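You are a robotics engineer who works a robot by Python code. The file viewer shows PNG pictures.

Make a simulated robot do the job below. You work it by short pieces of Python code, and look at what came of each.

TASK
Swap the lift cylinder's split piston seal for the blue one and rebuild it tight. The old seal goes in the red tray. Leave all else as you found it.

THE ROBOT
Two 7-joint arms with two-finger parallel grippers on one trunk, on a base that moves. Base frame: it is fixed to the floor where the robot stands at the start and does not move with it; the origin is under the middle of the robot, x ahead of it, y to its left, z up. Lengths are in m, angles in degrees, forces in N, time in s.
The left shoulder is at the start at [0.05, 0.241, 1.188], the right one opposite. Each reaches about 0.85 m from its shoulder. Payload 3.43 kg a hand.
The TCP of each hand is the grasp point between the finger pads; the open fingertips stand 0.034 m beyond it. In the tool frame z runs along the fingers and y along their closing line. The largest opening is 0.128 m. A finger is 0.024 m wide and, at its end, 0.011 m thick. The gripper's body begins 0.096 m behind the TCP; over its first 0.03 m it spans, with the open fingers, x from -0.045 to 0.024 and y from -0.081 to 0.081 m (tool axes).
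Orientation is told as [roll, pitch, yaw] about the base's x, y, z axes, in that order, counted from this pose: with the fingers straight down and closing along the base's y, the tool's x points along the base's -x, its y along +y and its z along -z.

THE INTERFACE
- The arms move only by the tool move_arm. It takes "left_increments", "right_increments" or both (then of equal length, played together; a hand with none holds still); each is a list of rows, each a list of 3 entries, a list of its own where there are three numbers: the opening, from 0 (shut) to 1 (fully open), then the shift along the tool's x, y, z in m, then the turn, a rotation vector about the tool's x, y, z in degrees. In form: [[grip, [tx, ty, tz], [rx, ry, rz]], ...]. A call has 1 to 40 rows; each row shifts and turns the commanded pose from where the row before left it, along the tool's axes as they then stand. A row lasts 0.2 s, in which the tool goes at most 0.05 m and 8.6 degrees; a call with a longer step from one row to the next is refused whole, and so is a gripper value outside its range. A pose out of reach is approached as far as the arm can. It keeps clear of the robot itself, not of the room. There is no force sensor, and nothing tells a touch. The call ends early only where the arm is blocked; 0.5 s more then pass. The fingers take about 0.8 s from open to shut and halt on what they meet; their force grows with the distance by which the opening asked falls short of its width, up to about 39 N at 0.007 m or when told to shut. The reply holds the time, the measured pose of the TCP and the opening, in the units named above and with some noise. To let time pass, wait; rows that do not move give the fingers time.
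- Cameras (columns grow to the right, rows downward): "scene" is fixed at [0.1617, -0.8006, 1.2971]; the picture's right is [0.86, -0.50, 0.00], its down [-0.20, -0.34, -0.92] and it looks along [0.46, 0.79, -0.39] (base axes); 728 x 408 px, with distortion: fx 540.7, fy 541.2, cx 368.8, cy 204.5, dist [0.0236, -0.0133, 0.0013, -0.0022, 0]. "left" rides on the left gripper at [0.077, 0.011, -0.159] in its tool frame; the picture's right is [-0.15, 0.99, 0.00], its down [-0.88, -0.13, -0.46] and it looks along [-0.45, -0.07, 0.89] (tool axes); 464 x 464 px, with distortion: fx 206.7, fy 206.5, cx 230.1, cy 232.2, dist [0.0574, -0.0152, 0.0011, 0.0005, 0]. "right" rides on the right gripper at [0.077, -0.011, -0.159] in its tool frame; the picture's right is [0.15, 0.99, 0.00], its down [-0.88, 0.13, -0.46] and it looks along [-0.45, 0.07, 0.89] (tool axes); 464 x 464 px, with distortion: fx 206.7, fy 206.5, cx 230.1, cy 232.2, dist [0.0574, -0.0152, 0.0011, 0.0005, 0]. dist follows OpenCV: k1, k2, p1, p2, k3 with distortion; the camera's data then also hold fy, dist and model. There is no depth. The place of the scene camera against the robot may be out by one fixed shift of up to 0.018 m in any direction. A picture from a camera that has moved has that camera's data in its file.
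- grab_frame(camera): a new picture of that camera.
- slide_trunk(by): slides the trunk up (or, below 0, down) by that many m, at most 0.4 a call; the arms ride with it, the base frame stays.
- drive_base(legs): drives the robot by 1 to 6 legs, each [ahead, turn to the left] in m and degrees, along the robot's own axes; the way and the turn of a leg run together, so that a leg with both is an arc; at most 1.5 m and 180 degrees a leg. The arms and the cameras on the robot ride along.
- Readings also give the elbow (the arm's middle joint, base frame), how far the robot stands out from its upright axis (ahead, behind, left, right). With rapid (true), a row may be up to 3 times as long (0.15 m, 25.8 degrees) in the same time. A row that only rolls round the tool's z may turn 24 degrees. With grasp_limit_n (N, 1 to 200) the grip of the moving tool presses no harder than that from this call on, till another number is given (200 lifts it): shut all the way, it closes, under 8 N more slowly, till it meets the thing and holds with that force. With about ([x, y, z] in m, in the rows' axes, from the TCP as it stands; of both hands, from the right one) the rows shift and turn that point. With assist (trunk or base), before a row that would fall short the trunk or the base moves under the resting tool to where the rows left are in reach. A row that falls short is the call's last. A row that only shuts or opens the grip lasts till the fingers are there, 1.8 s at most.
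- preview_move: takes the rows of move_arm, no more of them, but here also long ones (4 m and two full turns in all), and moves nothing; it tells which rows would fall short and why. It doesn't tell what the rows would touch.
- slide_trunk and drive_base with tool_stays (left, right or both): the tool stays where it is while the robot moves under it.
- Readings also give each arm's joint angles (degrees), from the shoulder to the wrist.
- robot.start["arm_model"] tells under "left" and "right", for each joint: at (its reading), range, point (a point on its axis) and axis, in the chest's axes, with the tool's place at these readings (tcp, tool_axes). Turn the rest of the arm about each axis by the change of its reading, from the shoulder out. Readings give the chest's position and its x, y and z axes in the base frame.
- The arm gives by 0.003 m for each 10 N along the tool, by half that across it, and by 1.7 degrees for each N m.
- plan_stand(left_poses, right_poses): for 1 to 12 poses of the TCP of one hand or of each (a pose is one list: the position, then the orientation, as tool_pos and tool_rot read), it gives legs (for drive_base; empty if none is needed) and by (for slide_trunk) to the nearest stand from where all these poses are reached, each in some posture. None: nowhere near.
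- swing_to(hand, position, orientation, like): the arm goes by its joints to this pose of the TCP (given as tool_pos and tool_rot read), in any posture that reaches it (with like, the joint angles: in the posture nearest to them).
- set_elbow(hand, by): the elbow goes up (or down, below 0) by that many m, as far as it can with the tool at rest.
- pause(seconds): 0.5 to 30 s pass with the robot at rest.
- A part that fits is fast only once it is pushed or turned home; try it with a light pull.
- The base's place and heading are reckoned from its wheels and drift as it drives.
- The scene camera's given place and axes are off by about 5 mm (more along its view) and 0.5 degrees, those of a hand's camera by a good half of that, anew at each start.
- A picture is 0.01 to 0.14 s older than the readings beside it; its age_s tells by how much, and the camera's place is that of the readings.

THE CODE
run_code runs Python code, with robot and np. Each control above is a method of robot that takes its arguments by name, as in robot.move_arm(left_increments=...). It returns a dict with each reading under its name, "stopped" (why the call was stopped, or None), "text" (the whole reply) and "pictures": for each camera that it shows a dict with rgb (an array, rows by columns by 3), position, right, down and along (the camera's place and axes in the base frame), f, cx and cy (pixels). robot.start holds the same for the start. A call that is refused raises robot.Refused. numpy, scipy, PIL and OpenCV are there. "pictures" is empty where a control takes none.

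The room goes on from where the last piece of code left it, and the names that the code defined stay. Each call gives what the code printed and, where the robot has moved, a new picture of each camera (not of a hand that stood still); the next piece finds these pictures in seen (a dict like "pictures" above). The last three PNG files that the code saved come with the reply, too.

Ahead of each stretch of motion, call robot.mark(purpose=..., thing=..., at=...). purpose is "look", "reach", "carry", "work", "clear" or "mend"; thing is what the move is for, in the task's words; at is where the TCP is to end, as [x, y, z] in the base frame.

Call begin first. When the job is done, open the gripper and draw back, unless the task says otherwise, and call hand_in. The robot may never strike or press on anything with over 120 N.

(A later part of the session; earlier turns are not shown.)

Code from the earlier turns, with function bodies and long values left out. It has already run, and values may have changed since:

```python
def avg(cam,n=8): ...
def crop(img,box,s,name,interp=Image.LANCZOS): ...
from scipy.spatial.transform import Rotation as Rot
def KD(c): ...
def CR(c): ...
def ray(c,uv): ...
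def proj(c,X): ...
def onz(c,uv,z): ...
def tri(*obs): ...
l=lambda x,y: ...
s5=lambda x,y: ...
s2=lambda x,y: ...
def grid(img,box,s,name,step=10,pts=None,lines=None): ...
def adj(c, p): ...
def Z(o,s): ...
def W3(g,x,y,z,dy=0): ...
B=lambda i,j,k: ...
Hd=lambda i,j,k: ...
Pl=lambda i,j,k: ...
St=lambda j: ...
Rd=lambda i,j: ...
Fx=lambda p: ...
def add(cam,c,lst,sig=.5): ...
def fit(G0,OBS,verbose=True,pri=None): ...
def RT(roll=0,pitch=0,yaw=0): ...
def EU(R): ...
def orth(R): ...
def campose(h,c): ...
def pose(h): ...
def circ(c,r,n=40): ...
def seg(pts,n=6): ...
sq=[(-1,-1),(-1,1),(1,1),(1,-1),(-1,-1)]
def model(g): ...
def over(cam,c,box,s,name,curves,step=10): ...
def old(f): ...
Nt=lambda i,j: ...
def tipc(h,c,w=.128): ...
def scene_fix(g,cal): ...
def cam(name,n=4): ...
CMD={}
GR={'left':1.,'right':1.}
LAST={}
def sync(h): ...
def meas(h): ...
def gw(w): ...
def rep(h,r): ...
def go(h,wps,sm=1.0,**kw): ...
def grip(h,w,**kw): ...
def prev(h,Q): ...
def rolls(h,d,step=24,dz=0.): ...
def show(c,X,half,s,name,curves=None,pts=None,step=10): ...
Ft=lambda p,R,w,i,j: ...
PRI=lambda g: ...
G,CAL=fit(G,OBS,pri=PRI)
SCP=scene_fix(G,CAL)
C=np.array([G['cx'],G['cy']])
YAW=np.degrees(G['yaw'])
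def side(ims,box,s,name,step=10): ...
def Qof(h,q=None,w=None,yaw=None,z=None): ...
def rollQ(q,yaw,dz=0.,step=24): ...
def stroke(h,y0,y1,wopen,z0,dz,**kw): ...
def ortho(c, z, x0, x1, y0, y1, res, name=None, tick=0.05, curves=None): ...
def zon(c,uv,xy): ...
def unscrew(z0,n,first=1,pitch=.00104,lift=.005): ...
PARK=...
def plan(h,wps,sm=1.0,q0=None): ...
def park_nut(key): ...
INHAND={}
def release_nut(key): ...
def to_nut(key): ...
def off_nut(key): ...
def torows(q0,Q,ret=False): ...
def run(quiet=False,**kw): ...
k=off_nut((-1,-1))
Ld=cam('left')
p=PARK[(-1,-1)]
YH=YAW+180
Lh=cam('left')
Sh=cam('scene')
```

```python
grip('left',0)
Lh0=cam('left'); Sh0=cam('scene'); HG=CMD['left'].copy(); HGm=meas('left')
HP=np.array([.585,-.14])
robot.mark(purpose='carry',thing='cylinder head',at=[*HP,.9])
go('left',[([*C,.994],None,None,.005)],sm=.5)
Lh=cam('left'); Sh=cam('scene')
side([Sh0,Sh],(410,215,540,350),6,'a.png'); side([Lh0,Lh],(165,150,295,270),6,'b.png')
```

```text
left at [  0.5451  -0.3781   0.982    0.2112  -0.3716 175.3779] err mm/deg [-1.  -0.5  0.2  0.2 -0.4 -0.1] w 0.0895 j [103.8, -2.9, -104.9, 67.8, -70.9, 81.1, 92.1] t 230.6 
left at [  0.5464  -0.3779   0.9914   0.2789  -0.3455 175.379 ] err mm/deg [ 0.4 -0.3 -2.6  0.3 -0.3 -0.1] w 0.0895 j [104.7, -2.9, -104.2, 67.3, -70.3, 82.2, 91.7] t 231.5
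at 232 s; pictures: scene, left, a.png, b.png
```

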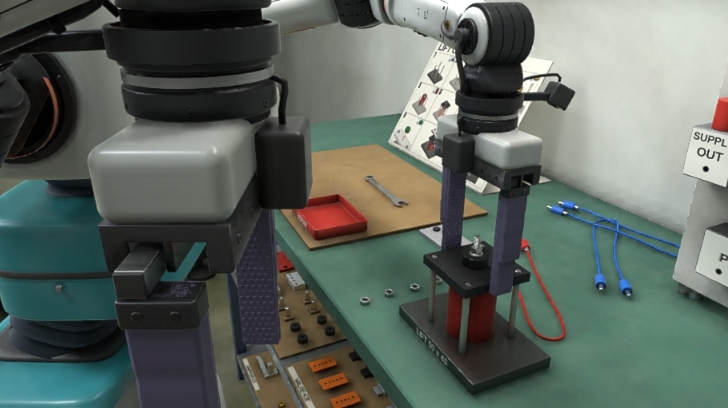

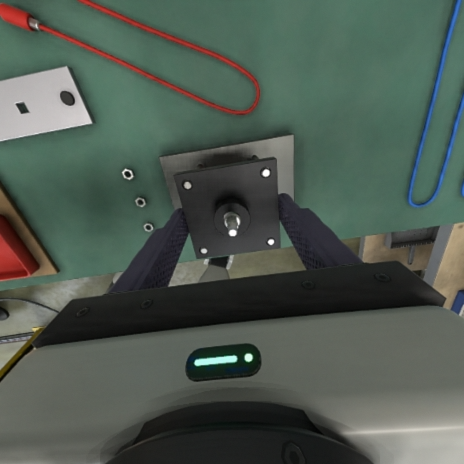

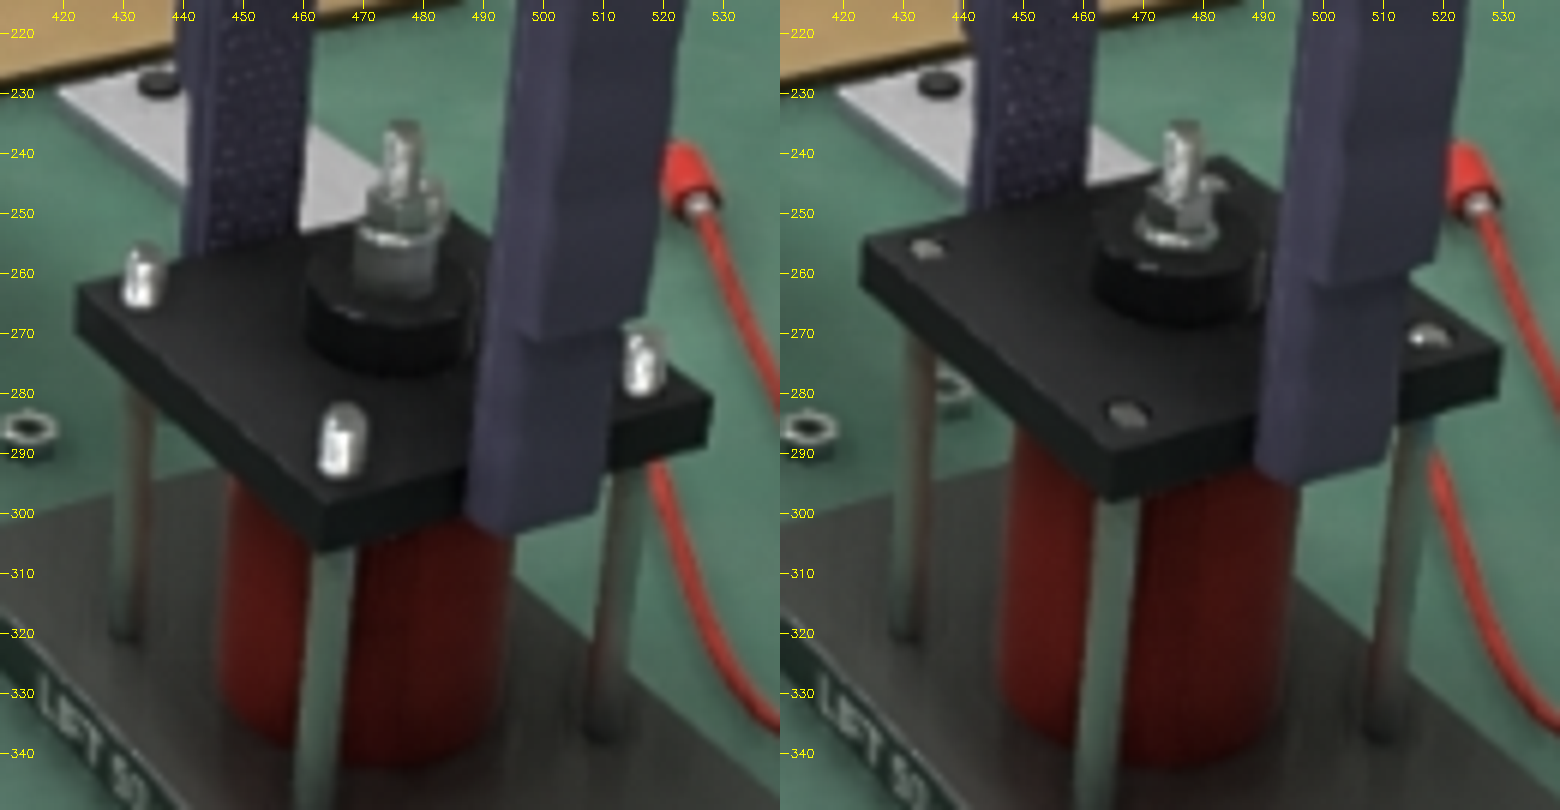

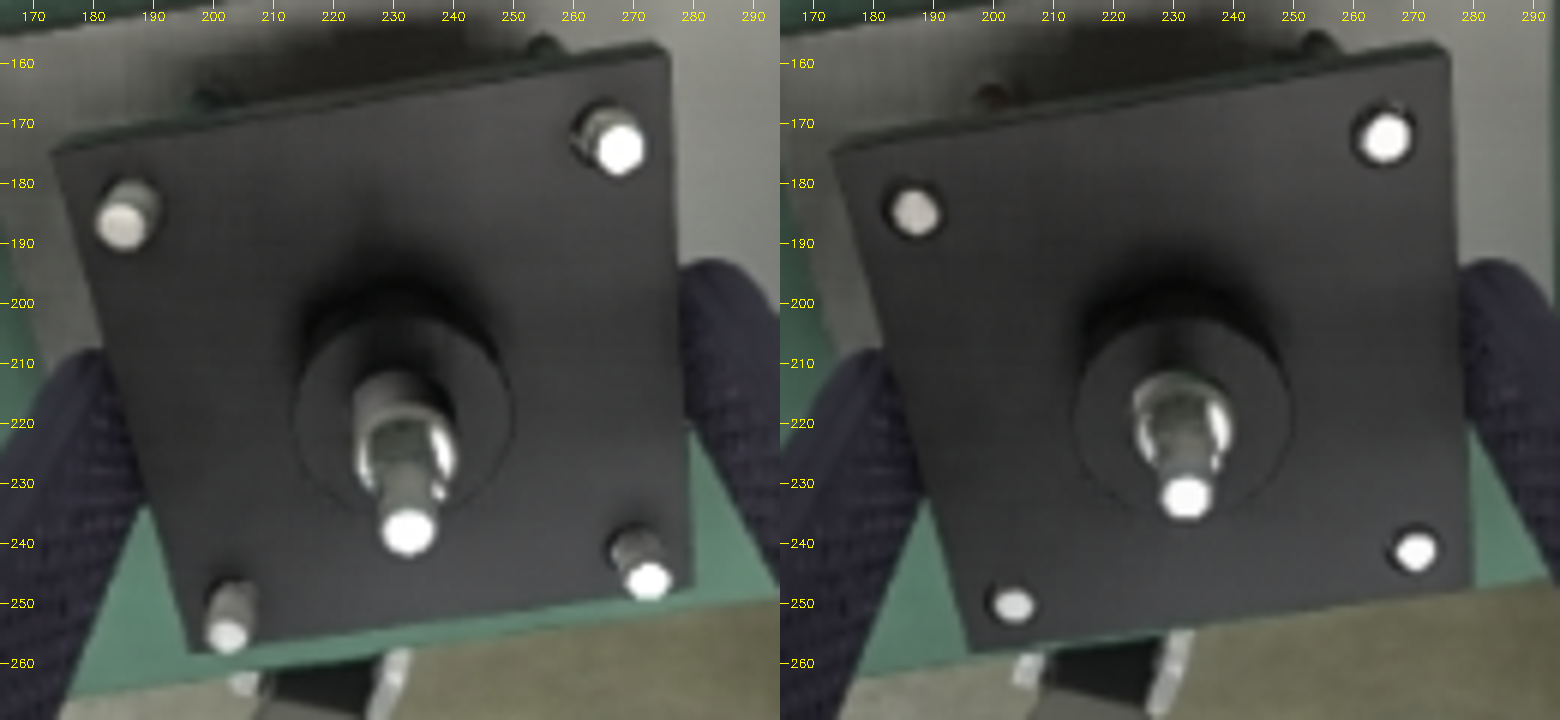

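```python
Lh1,Sh1=Lh,Sh
go('left',[([*C,1.02],None,None,.01),([*C,1.062],None,None,.02)],sm=.6)
Lh2=cam('left'); Sh2=cam('scene')
side([Sh2],(400,150,550,360),5,'a.png')
```

```text
left at [  0.5462  -0.3771   1.0604   0.1828  -0.2303 175.3109] err mm/deg [ 0.2  0.5 -1.6  0.2 -0.2 -0.2] w 0.0895 j [110.5, -3.3, -100.0, 63.7, -66.5, 89.2, 89.7] t 233.1
at 233 s; pictures: scene, left, a.png
```

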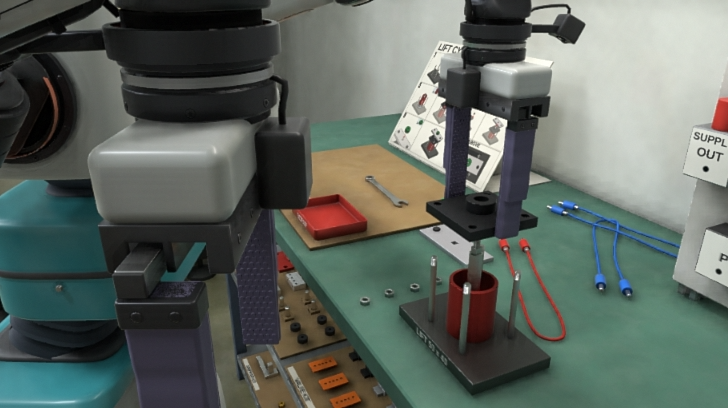

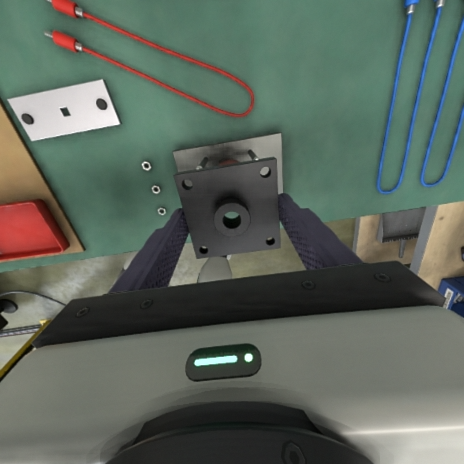

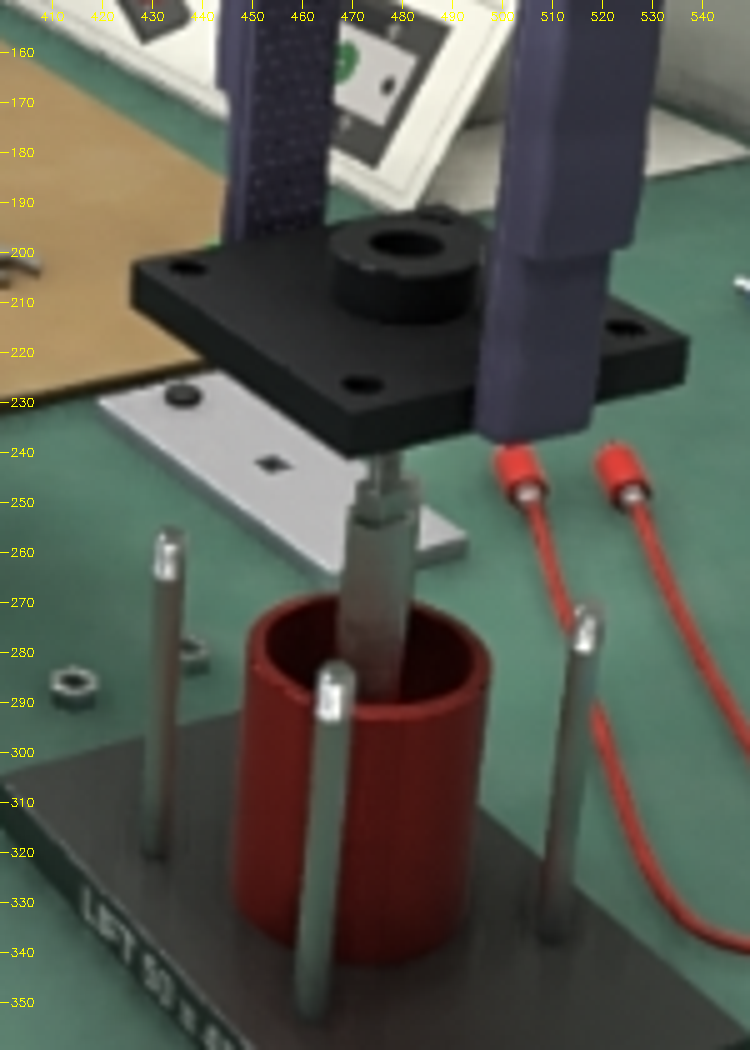

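```python
go('left',[([.555,-.30,1.066],None,None,.04),([.58,-.18,1.02],None,None,.05),([*HP,.95],None,None,.045),([*HP,.907],None,None,.018)])
Sh=cam('scene'); show(Sh,[*HP,.87],60,8,'a.png',[seg([[HP[0]+(W3(G,i*.045,j*.045,0)-[*C,0])[0],HP[1]+(W3(G,i*.045,j*.045,0)-[*C,0])[1],.8605] for i,j in sq])])
```

```text
left at [  0.5844  -0.14     0.905    0.1699  -0.2669 175.327 ] err mm/deg [-0.6 -0.  -2.   0.2 -0.3 -0.2] w 0.0895 j [103.2, 40.7, -114.6, 115.0, -87.2, 71.3, 96.3] t 235.6 
a.png box (334, 188, 454, 308) s 8
at 236 s; pictures: scene, left, a.png
```

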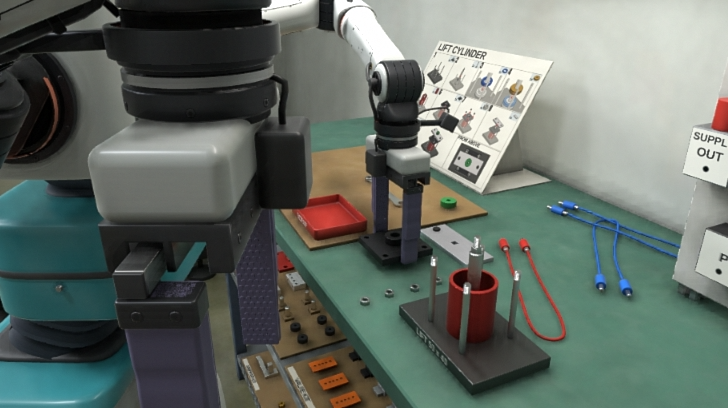

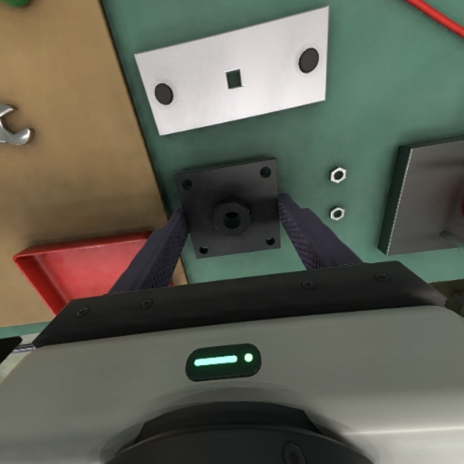

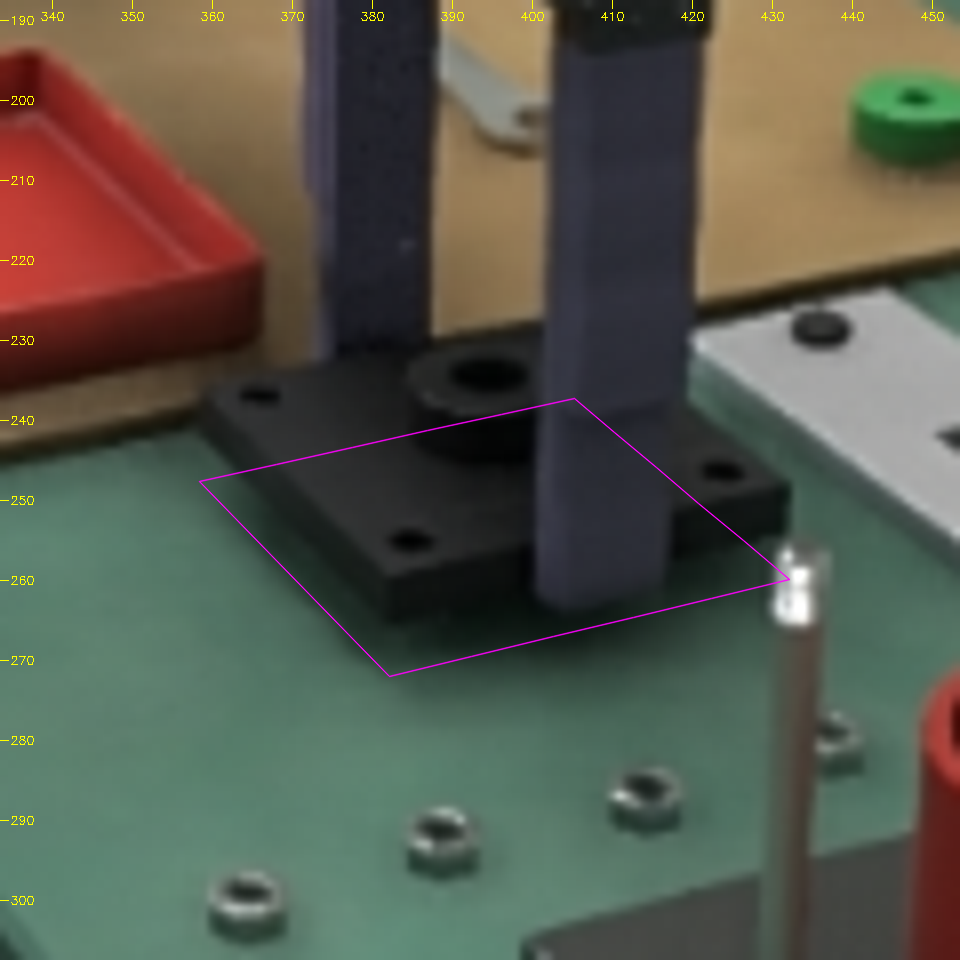

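```python
go('left',[([*HP,.898],None,None,.005)],sm=.5)
Sh3=cam('scene'); Lh3=cam('left')
side([Sh,Sh3],(350,220,440,280),8,'a.png'); side([Lh0,Lh3],(165,150,295,270),6,'b.png')
```

```text
left at [  0.5841  -0.1403   0.8964   0.1785  -0.2948 175.3084] err mm/deg [-0.9 -0.3 -1.6  0.2 -0.3 -0.2] w 0.0895 j [102.0, 40.3, -115.0, 114.6, -88.3, 70.4, 96.6] t 236.5
at 237 s; pictures: scene, left, a.png, b.png
```

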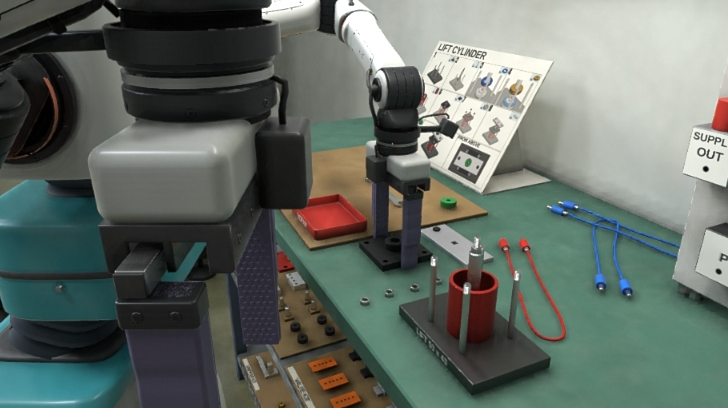

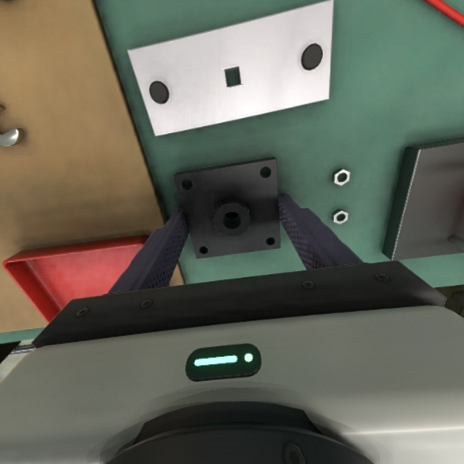

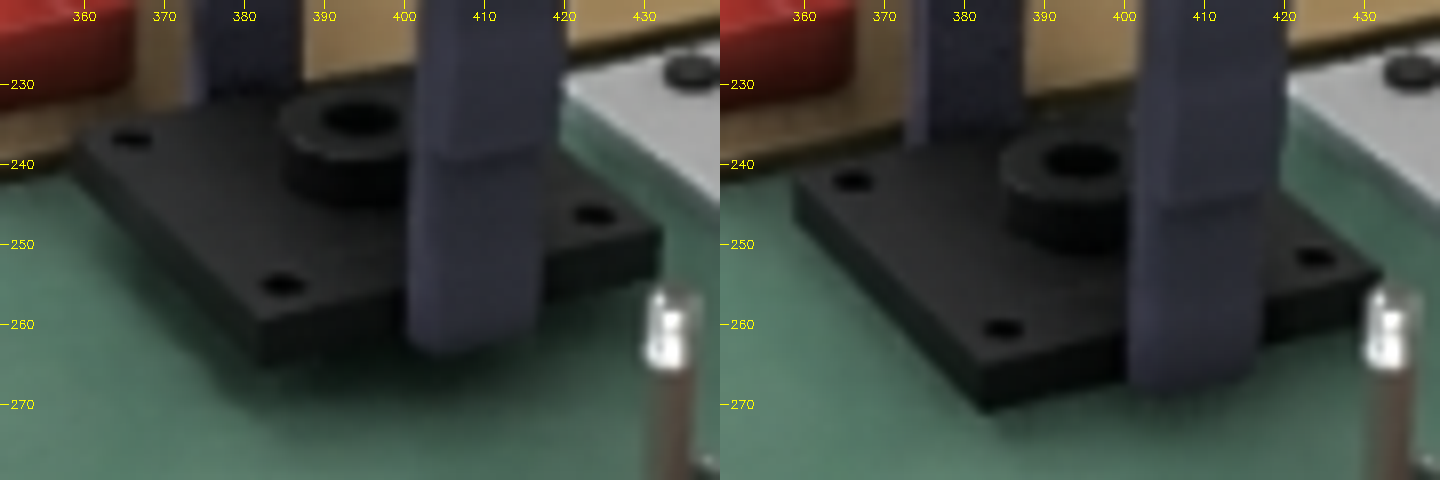

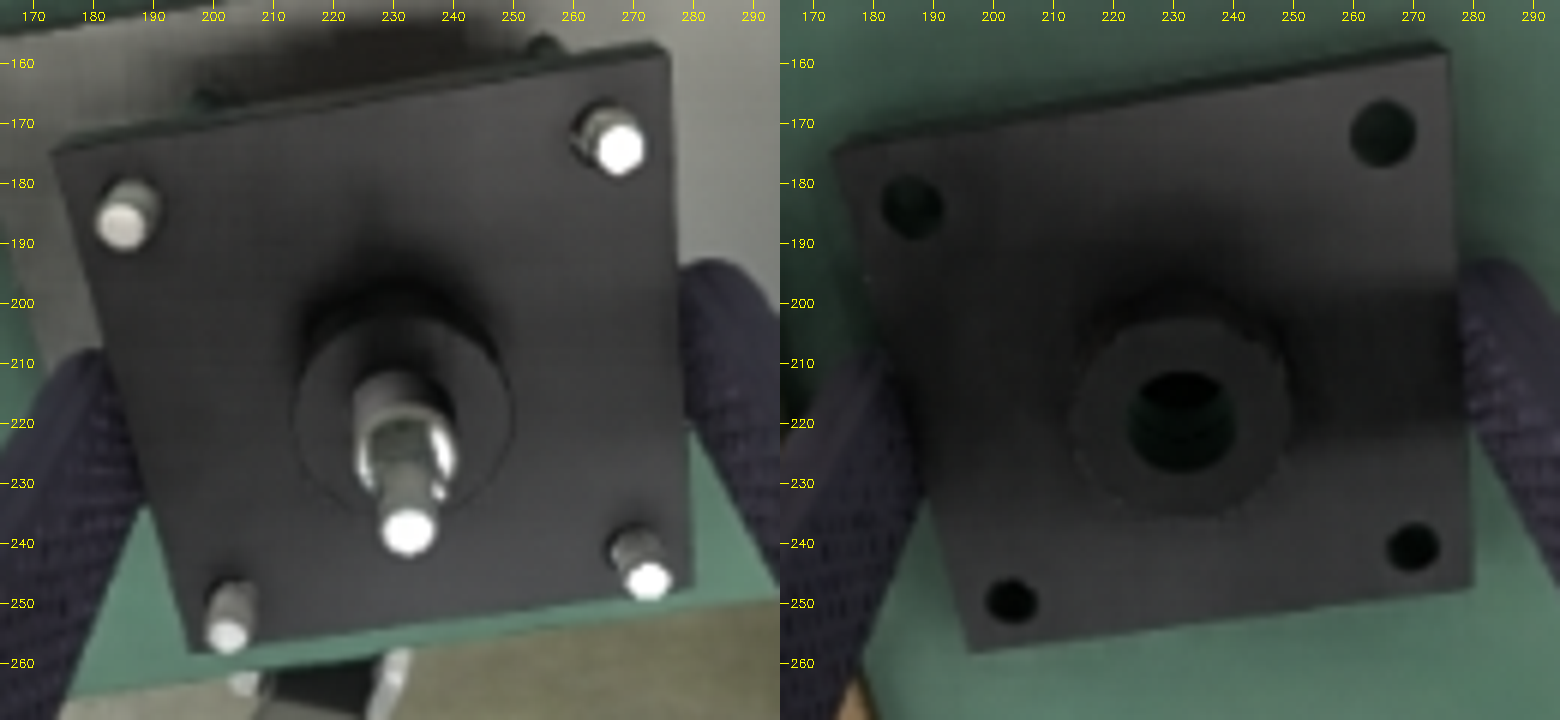

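```python
q=Qof('left',z=.8955); run(left=np.array([q,Qof('left',q,w=.102)])); Lh4=cam('left'); HPq=CMD['left'].copy()
robot.mark(purpose='reach',thing='red barrel',at=[*C,.958])
go('left',[([*HP,.93],None,None,.025),([.575,-.19,1.03],None,.085,.05),([.552,-.33,1.055],None,.074,.05),([*C,1.05],None,.074,.035),([*C,.99],None,.074,.03),([*C,.958],None,.072,.02)])
Lb=cam('left'); Sb=cam('scene')
show(Lb,[*C,.93],70,7,'a.png',[circ([*C,.9466],.029),circ([*C,.9466],.025)]); show(Sb,[*C,.93],80,6,'b.png')
```

```text
left at [  0.5845  -0.1408   0.8944   0.3352  -0.3023 175.3033] err mm/deg [-0.5 -0.8 -1.1  0.3 -0.3 -0.2] w 0.1025 j [101.8, 40.3, -115.1, 114.5, -88.5, 70.3, 96.6] t 237.4 
left at [  0.5443  -0.3779   0.9594   0.0864  -0.4479 175.4384] err mm/deg [-1.8 -0.3  1.4  0.1 -0.4 -0.1] w 0.0728 j [101.7, -3.1, -106.2, 67.9, -72.3, 79.1, 92.4] t 240.4 
a.png box (160, 142, 300, 282) s 7
b.png box (392, 211, 552, 371) s 6
at 240 s; pictures: scene, left, a.png, b.png
```

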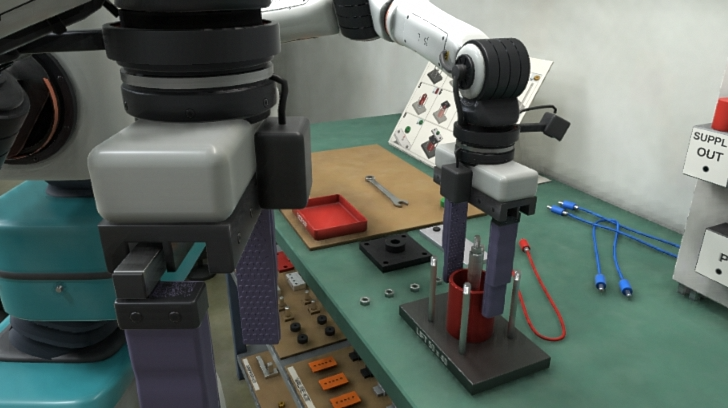

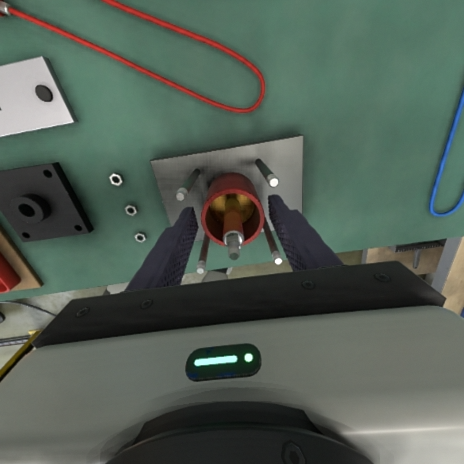

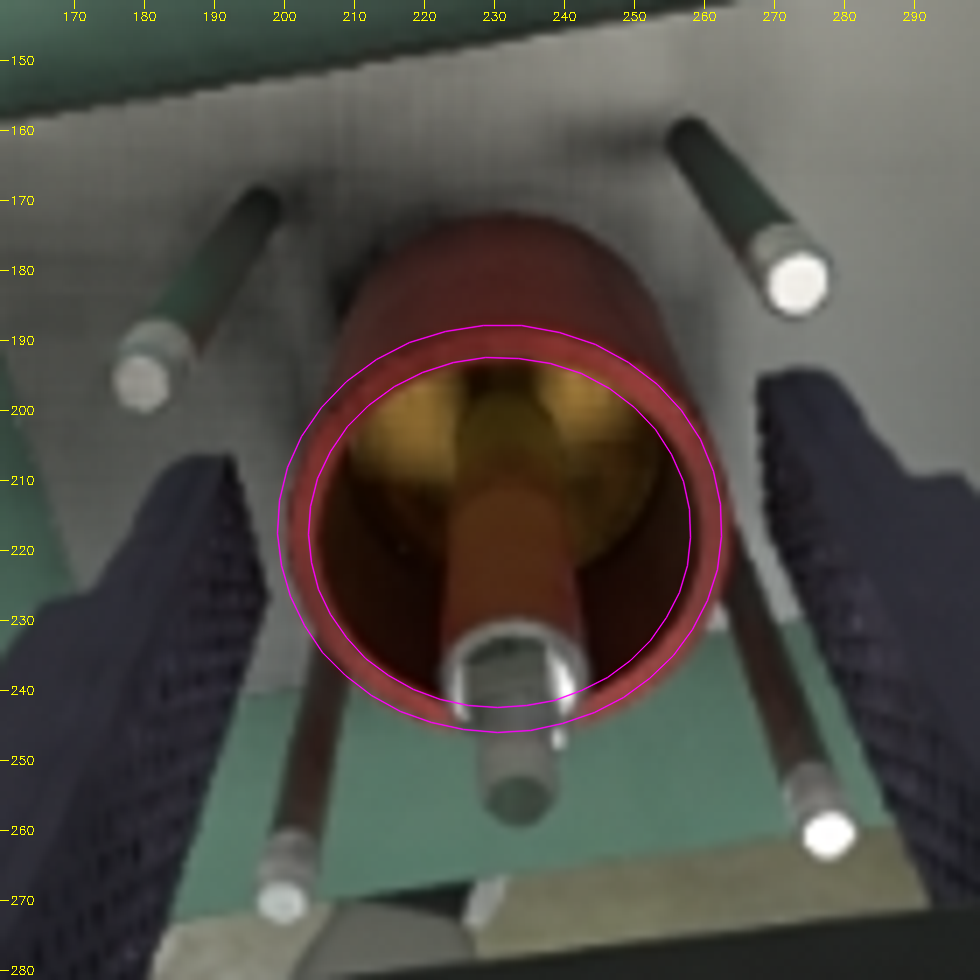

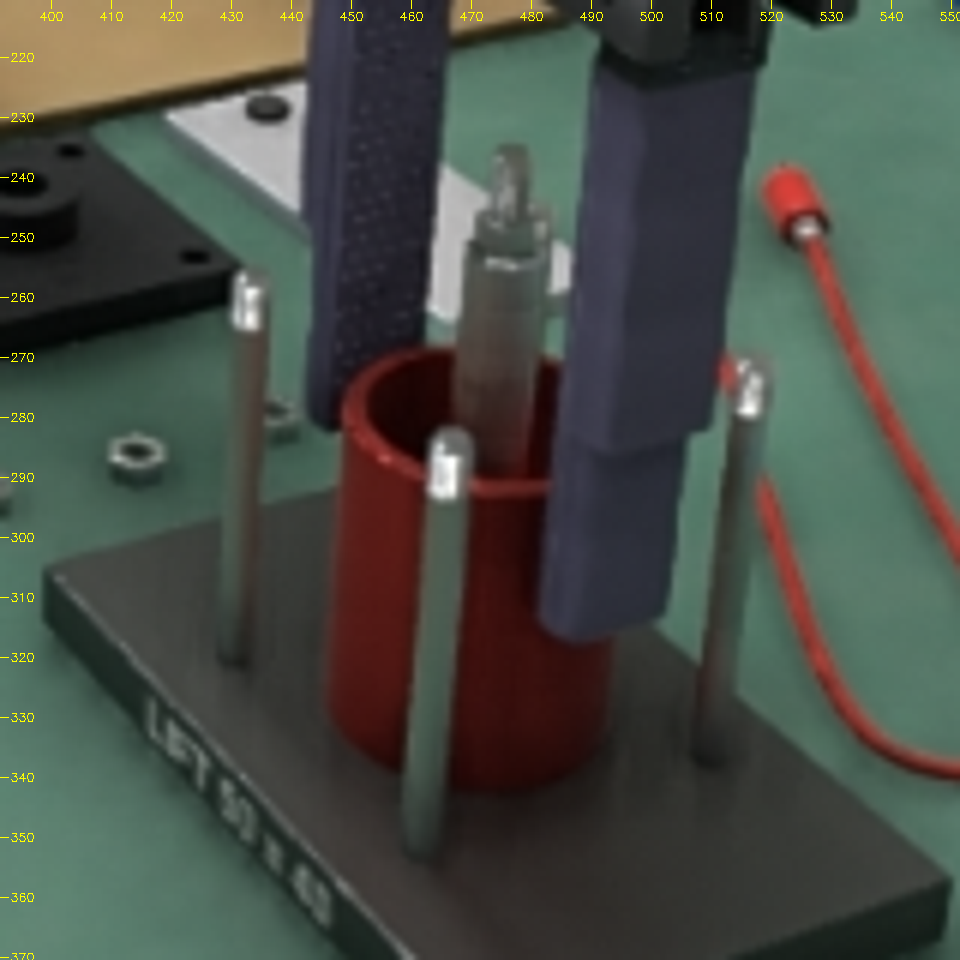

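```python
grip('left',0)
Lb0=cam('left'); Sb0=cam('scene'); BG=CMD['left'].copy()
BP=np.array([.485,-.145])
robot.mark(purpose='carry',thing='red barrel',at=[*BP,.944])
go('left',[([*C,.97],None,None,.004)],sm=.5)
Lb=cam('left'); Sb=cam('scene')
side([Sb0,Sb],(410,215,540,360),6,'a.png')
```

```text
left at [  0.5445  -0.3777   0.9594   0.1099  -0.4474 175.444 ] err mm/deg [-1.6 -0.1  1.4  0.1 -0.4 -0.1] w 0.0575 j [101.7, -3.1, -106.2, 67.9, -72.3, 79.1, 92.4] t 241.4 
left at [  0.5446  -0.3772   0.9699   0.1192  -0.3623 175.353 ] err mm/deg [-1.4  0.4 -0.1  0.1 -0.4 -0.1] w 0.0575 j [102.7, -2.9, -105.4, 67.9, -71.7, 80.2, 92.2] t 242.5
at 243 s; pictures: scene, left, a.png
```

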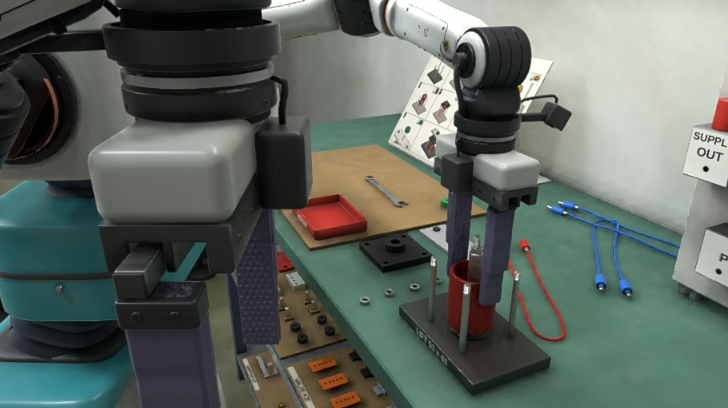

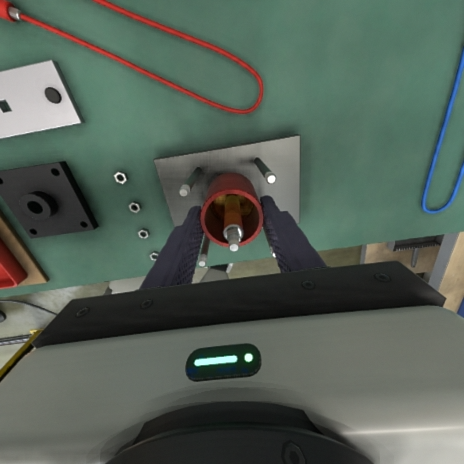

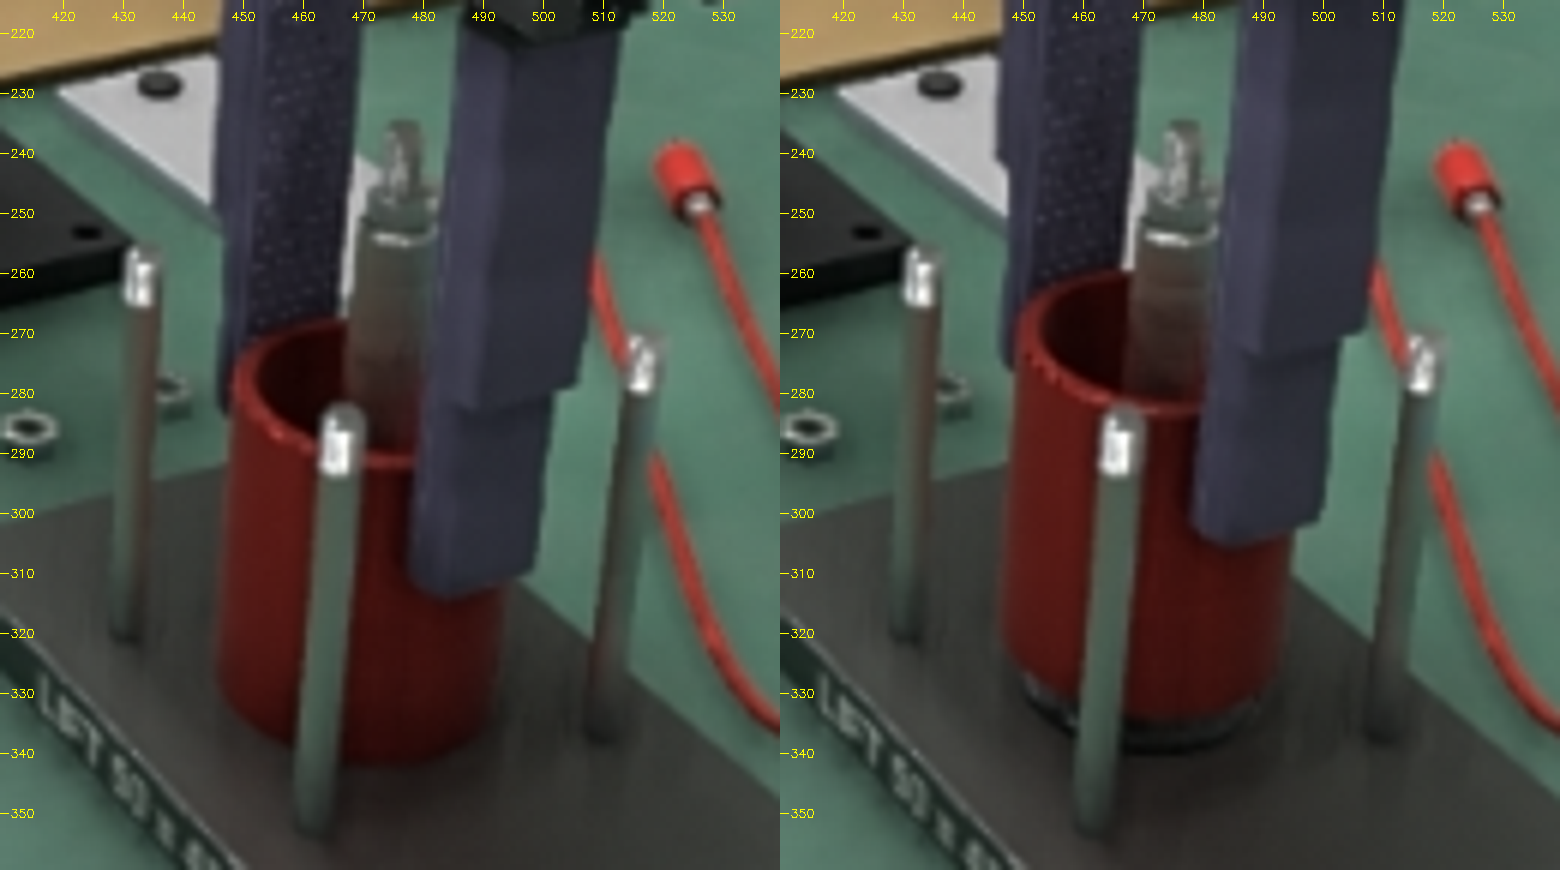

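```python
BP=np.array([.492,-.14]); robot.mark(purpose='carry',thing='red barrel',at=[*BP,.944])
go('left',[([*C,.995],None,None,.008),([*C,1.10],None,None,.03),([*C,1.112],None,None,.03),([.535,-.30,1.11],None,None,.045),([.50,-.18,1.06],None,None,.05),([*BP,.99],None,None,.04),([*BP,.956],None,None,.02),([*BP,.9435],None,None,.007)])
Lb=cam('left'); Sb=cam('scene',8)
show(Sb,[*C,.91],60,9,'a.png'); side([Lb0,Lb],(185,160,280,260),7,'b.png')
```

```text
left at [  0.4917  -0.1391   0.944    0.0303  -0.3311 175.3351] err mm/deg [-0.3  0.9  0.5  0.  -0.3 -0.2] w 0.0575 j [109.0, 35.9, -110.9, 129.5, -83.6, 72.9, 114.6] t 246.4 
a.png box (411, 245, 531, 365) s 9
at 246 s; pictures: scene, left, a.png, b.png
```

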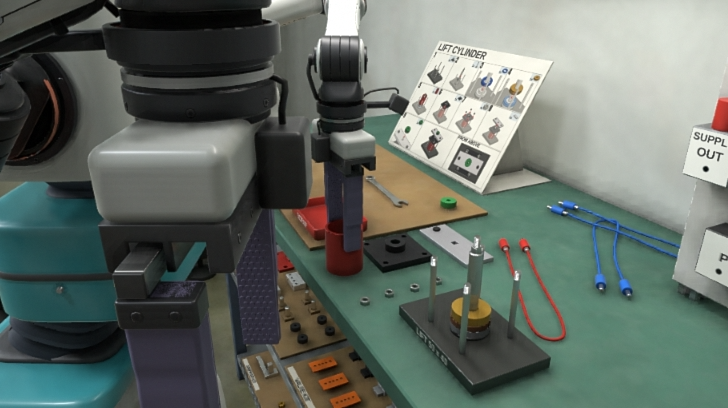

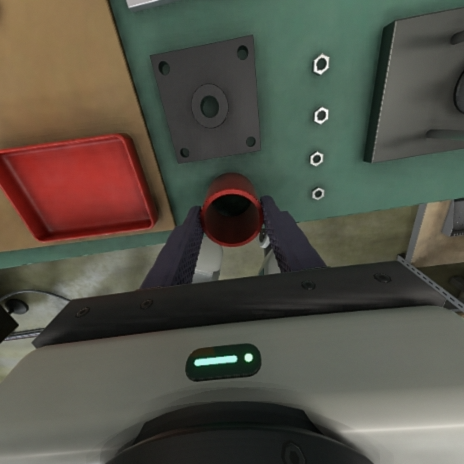

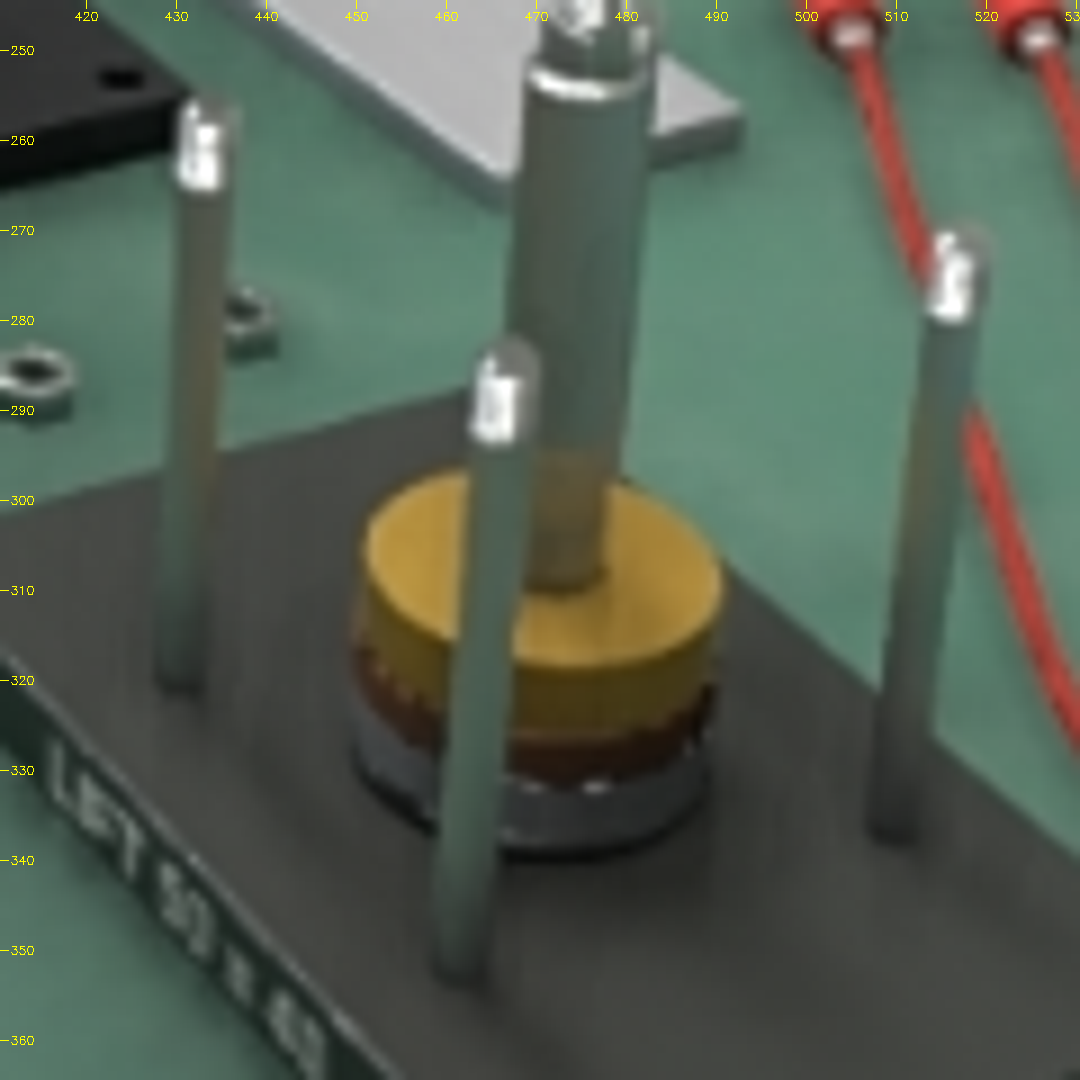

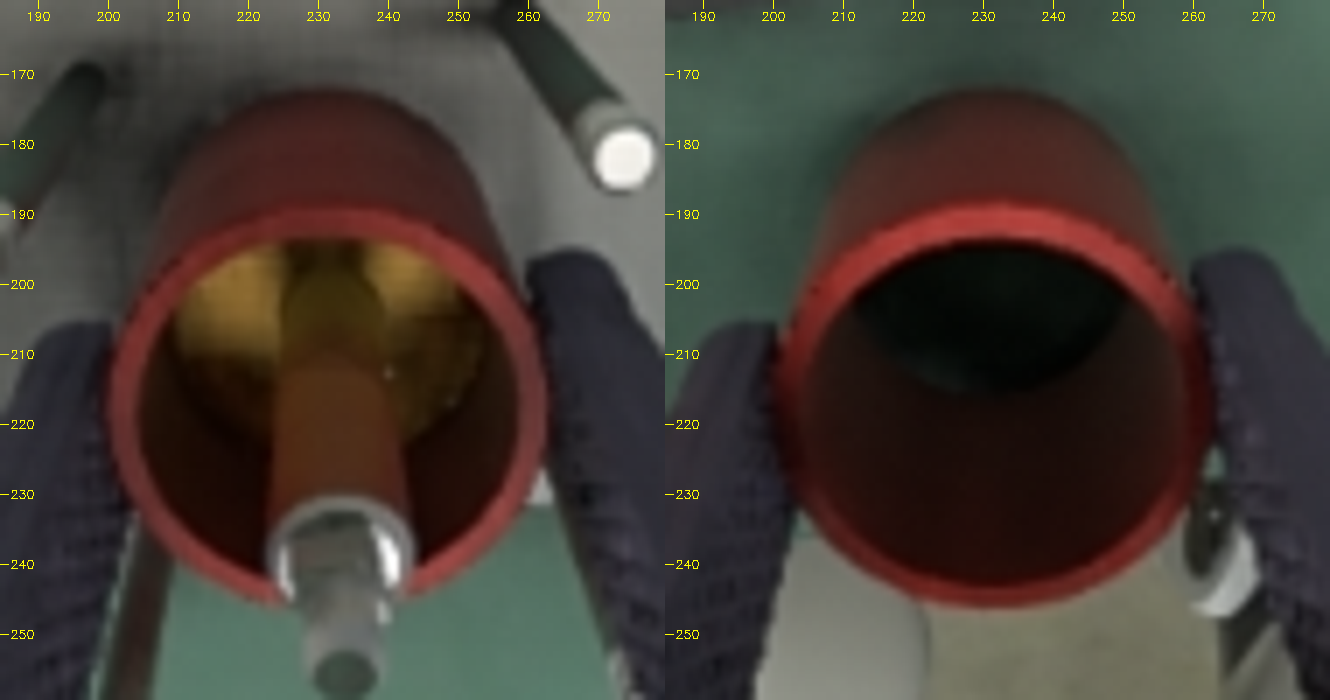

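```python
q=Qof('left',z=.9425); run(left=np.array([q,Qof('left',q,w=.072)])); Lb4=cam('left'); BPq=CMD['left'].copy()
d=SCP['position'][:2]-C; d/=np.linalg.norm(d); F=C+d*.0245
for n_,v in dict(brass_top=318.5,brass_bot=326.7,seal_bot=331.6,flange_bot=337.6,base=340).items():
    print(n_,zon(Sb,(proj(Sb,[*F,.89])[0][0],v),F))
print('top centre',zon(Sb,(471,307.2),C))
show(Sb,[*C,.89],32,16,'a.png',[circ([*C,z],.0245) for z in(.904,)],step=5)
```

```text
left at [  0.4921  -0.1393   0.9432   0.1871  -0.3423 175.4171] err mm/deg [ 0.1  0.7  0.7  0.2 -0.3 -0.1] w 0.0726 j [108.9, 35.9, -111.0, 129.5, -83.8, 72.8, 114.6] t 247.1 
brass_top [ 0.5288 -0.395   0.9071]
brass_bot [ 0.5293 -0.3955  0.8955]
seal_bot [ 0.5297 -0.3958  0.8886]
flange_bot [ 0.5301 -0.3962  0.8799]
base [ 0.5303 -0.3964  0.8765]
top centre [ 0.5461 -0.3776  0.9071]
a.png box (437, 286, 501, 350) s 16
at 247 s; pictures: scene, left, a.png
```

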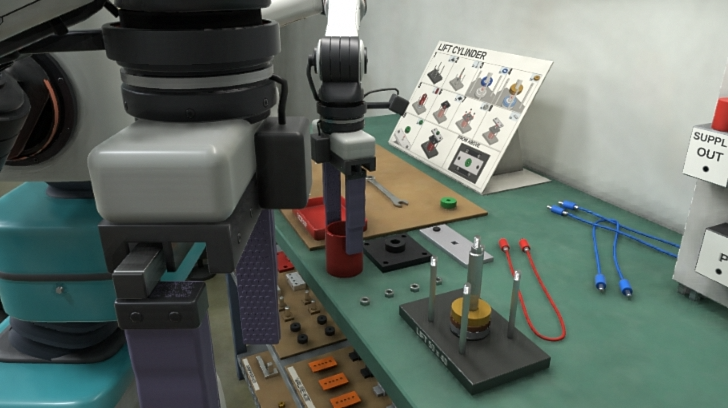

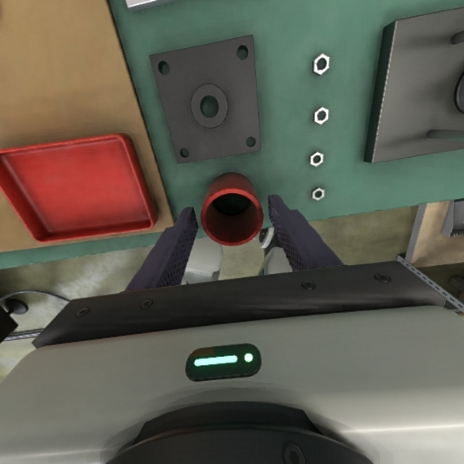

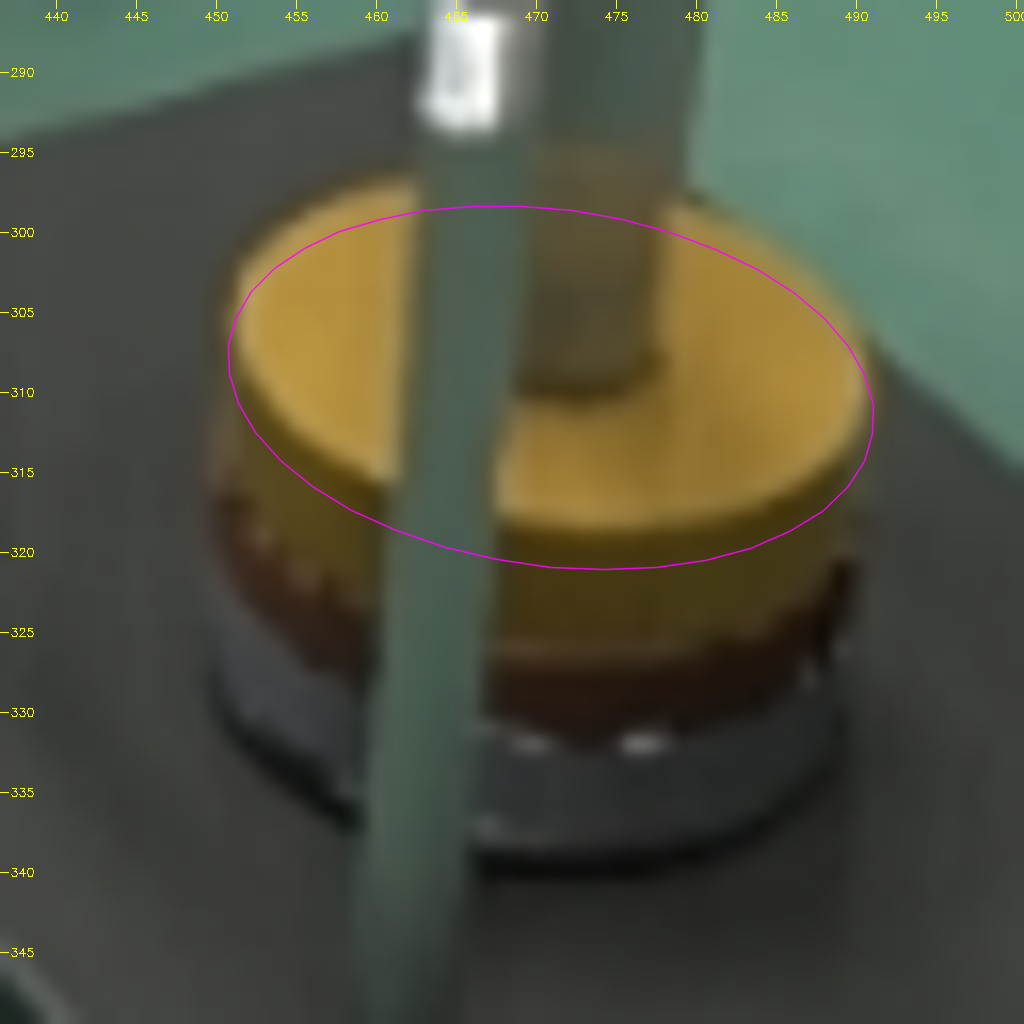

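```python
robot.mark(purpose='reach',thing='brass disc',at=[*C,.9315])
go('left',[([*BP,.985],None,None,.025),([.50,-.17,1.035],None,.066,.045),([.54,-.33,1.056],None,.062,.05),([*C,1.05],None,.062,.035),([*C,.96],None,.062,.035),([*C,.9315],None,.06,.015)])
Lr=cam('left'); Sr=cam('scene')
show(Lr,[*C,.907],55,9,'a.png',[circ([*C,.907],.0242)]); show(Sr,[*C,.91],60,8,'b.png')
```

```text
left at [  0.5453  -0.3781   0.9301  -0.0836  -0.4869 175.4543] err mm/deg [-0.7 -0.5 -1.4 -0.1 -0.5 -0. ] w 0.0606 j [98.5, -3.5, -107.1, 67.3, -74.5, 77.3, 92.4] t 250.4 
a.png box (175, 160, 285, 270) s 9
b.png box (411, 245, 531, 365) s 8
at 250 s; pictures: scene, left, a.png, b.png
```

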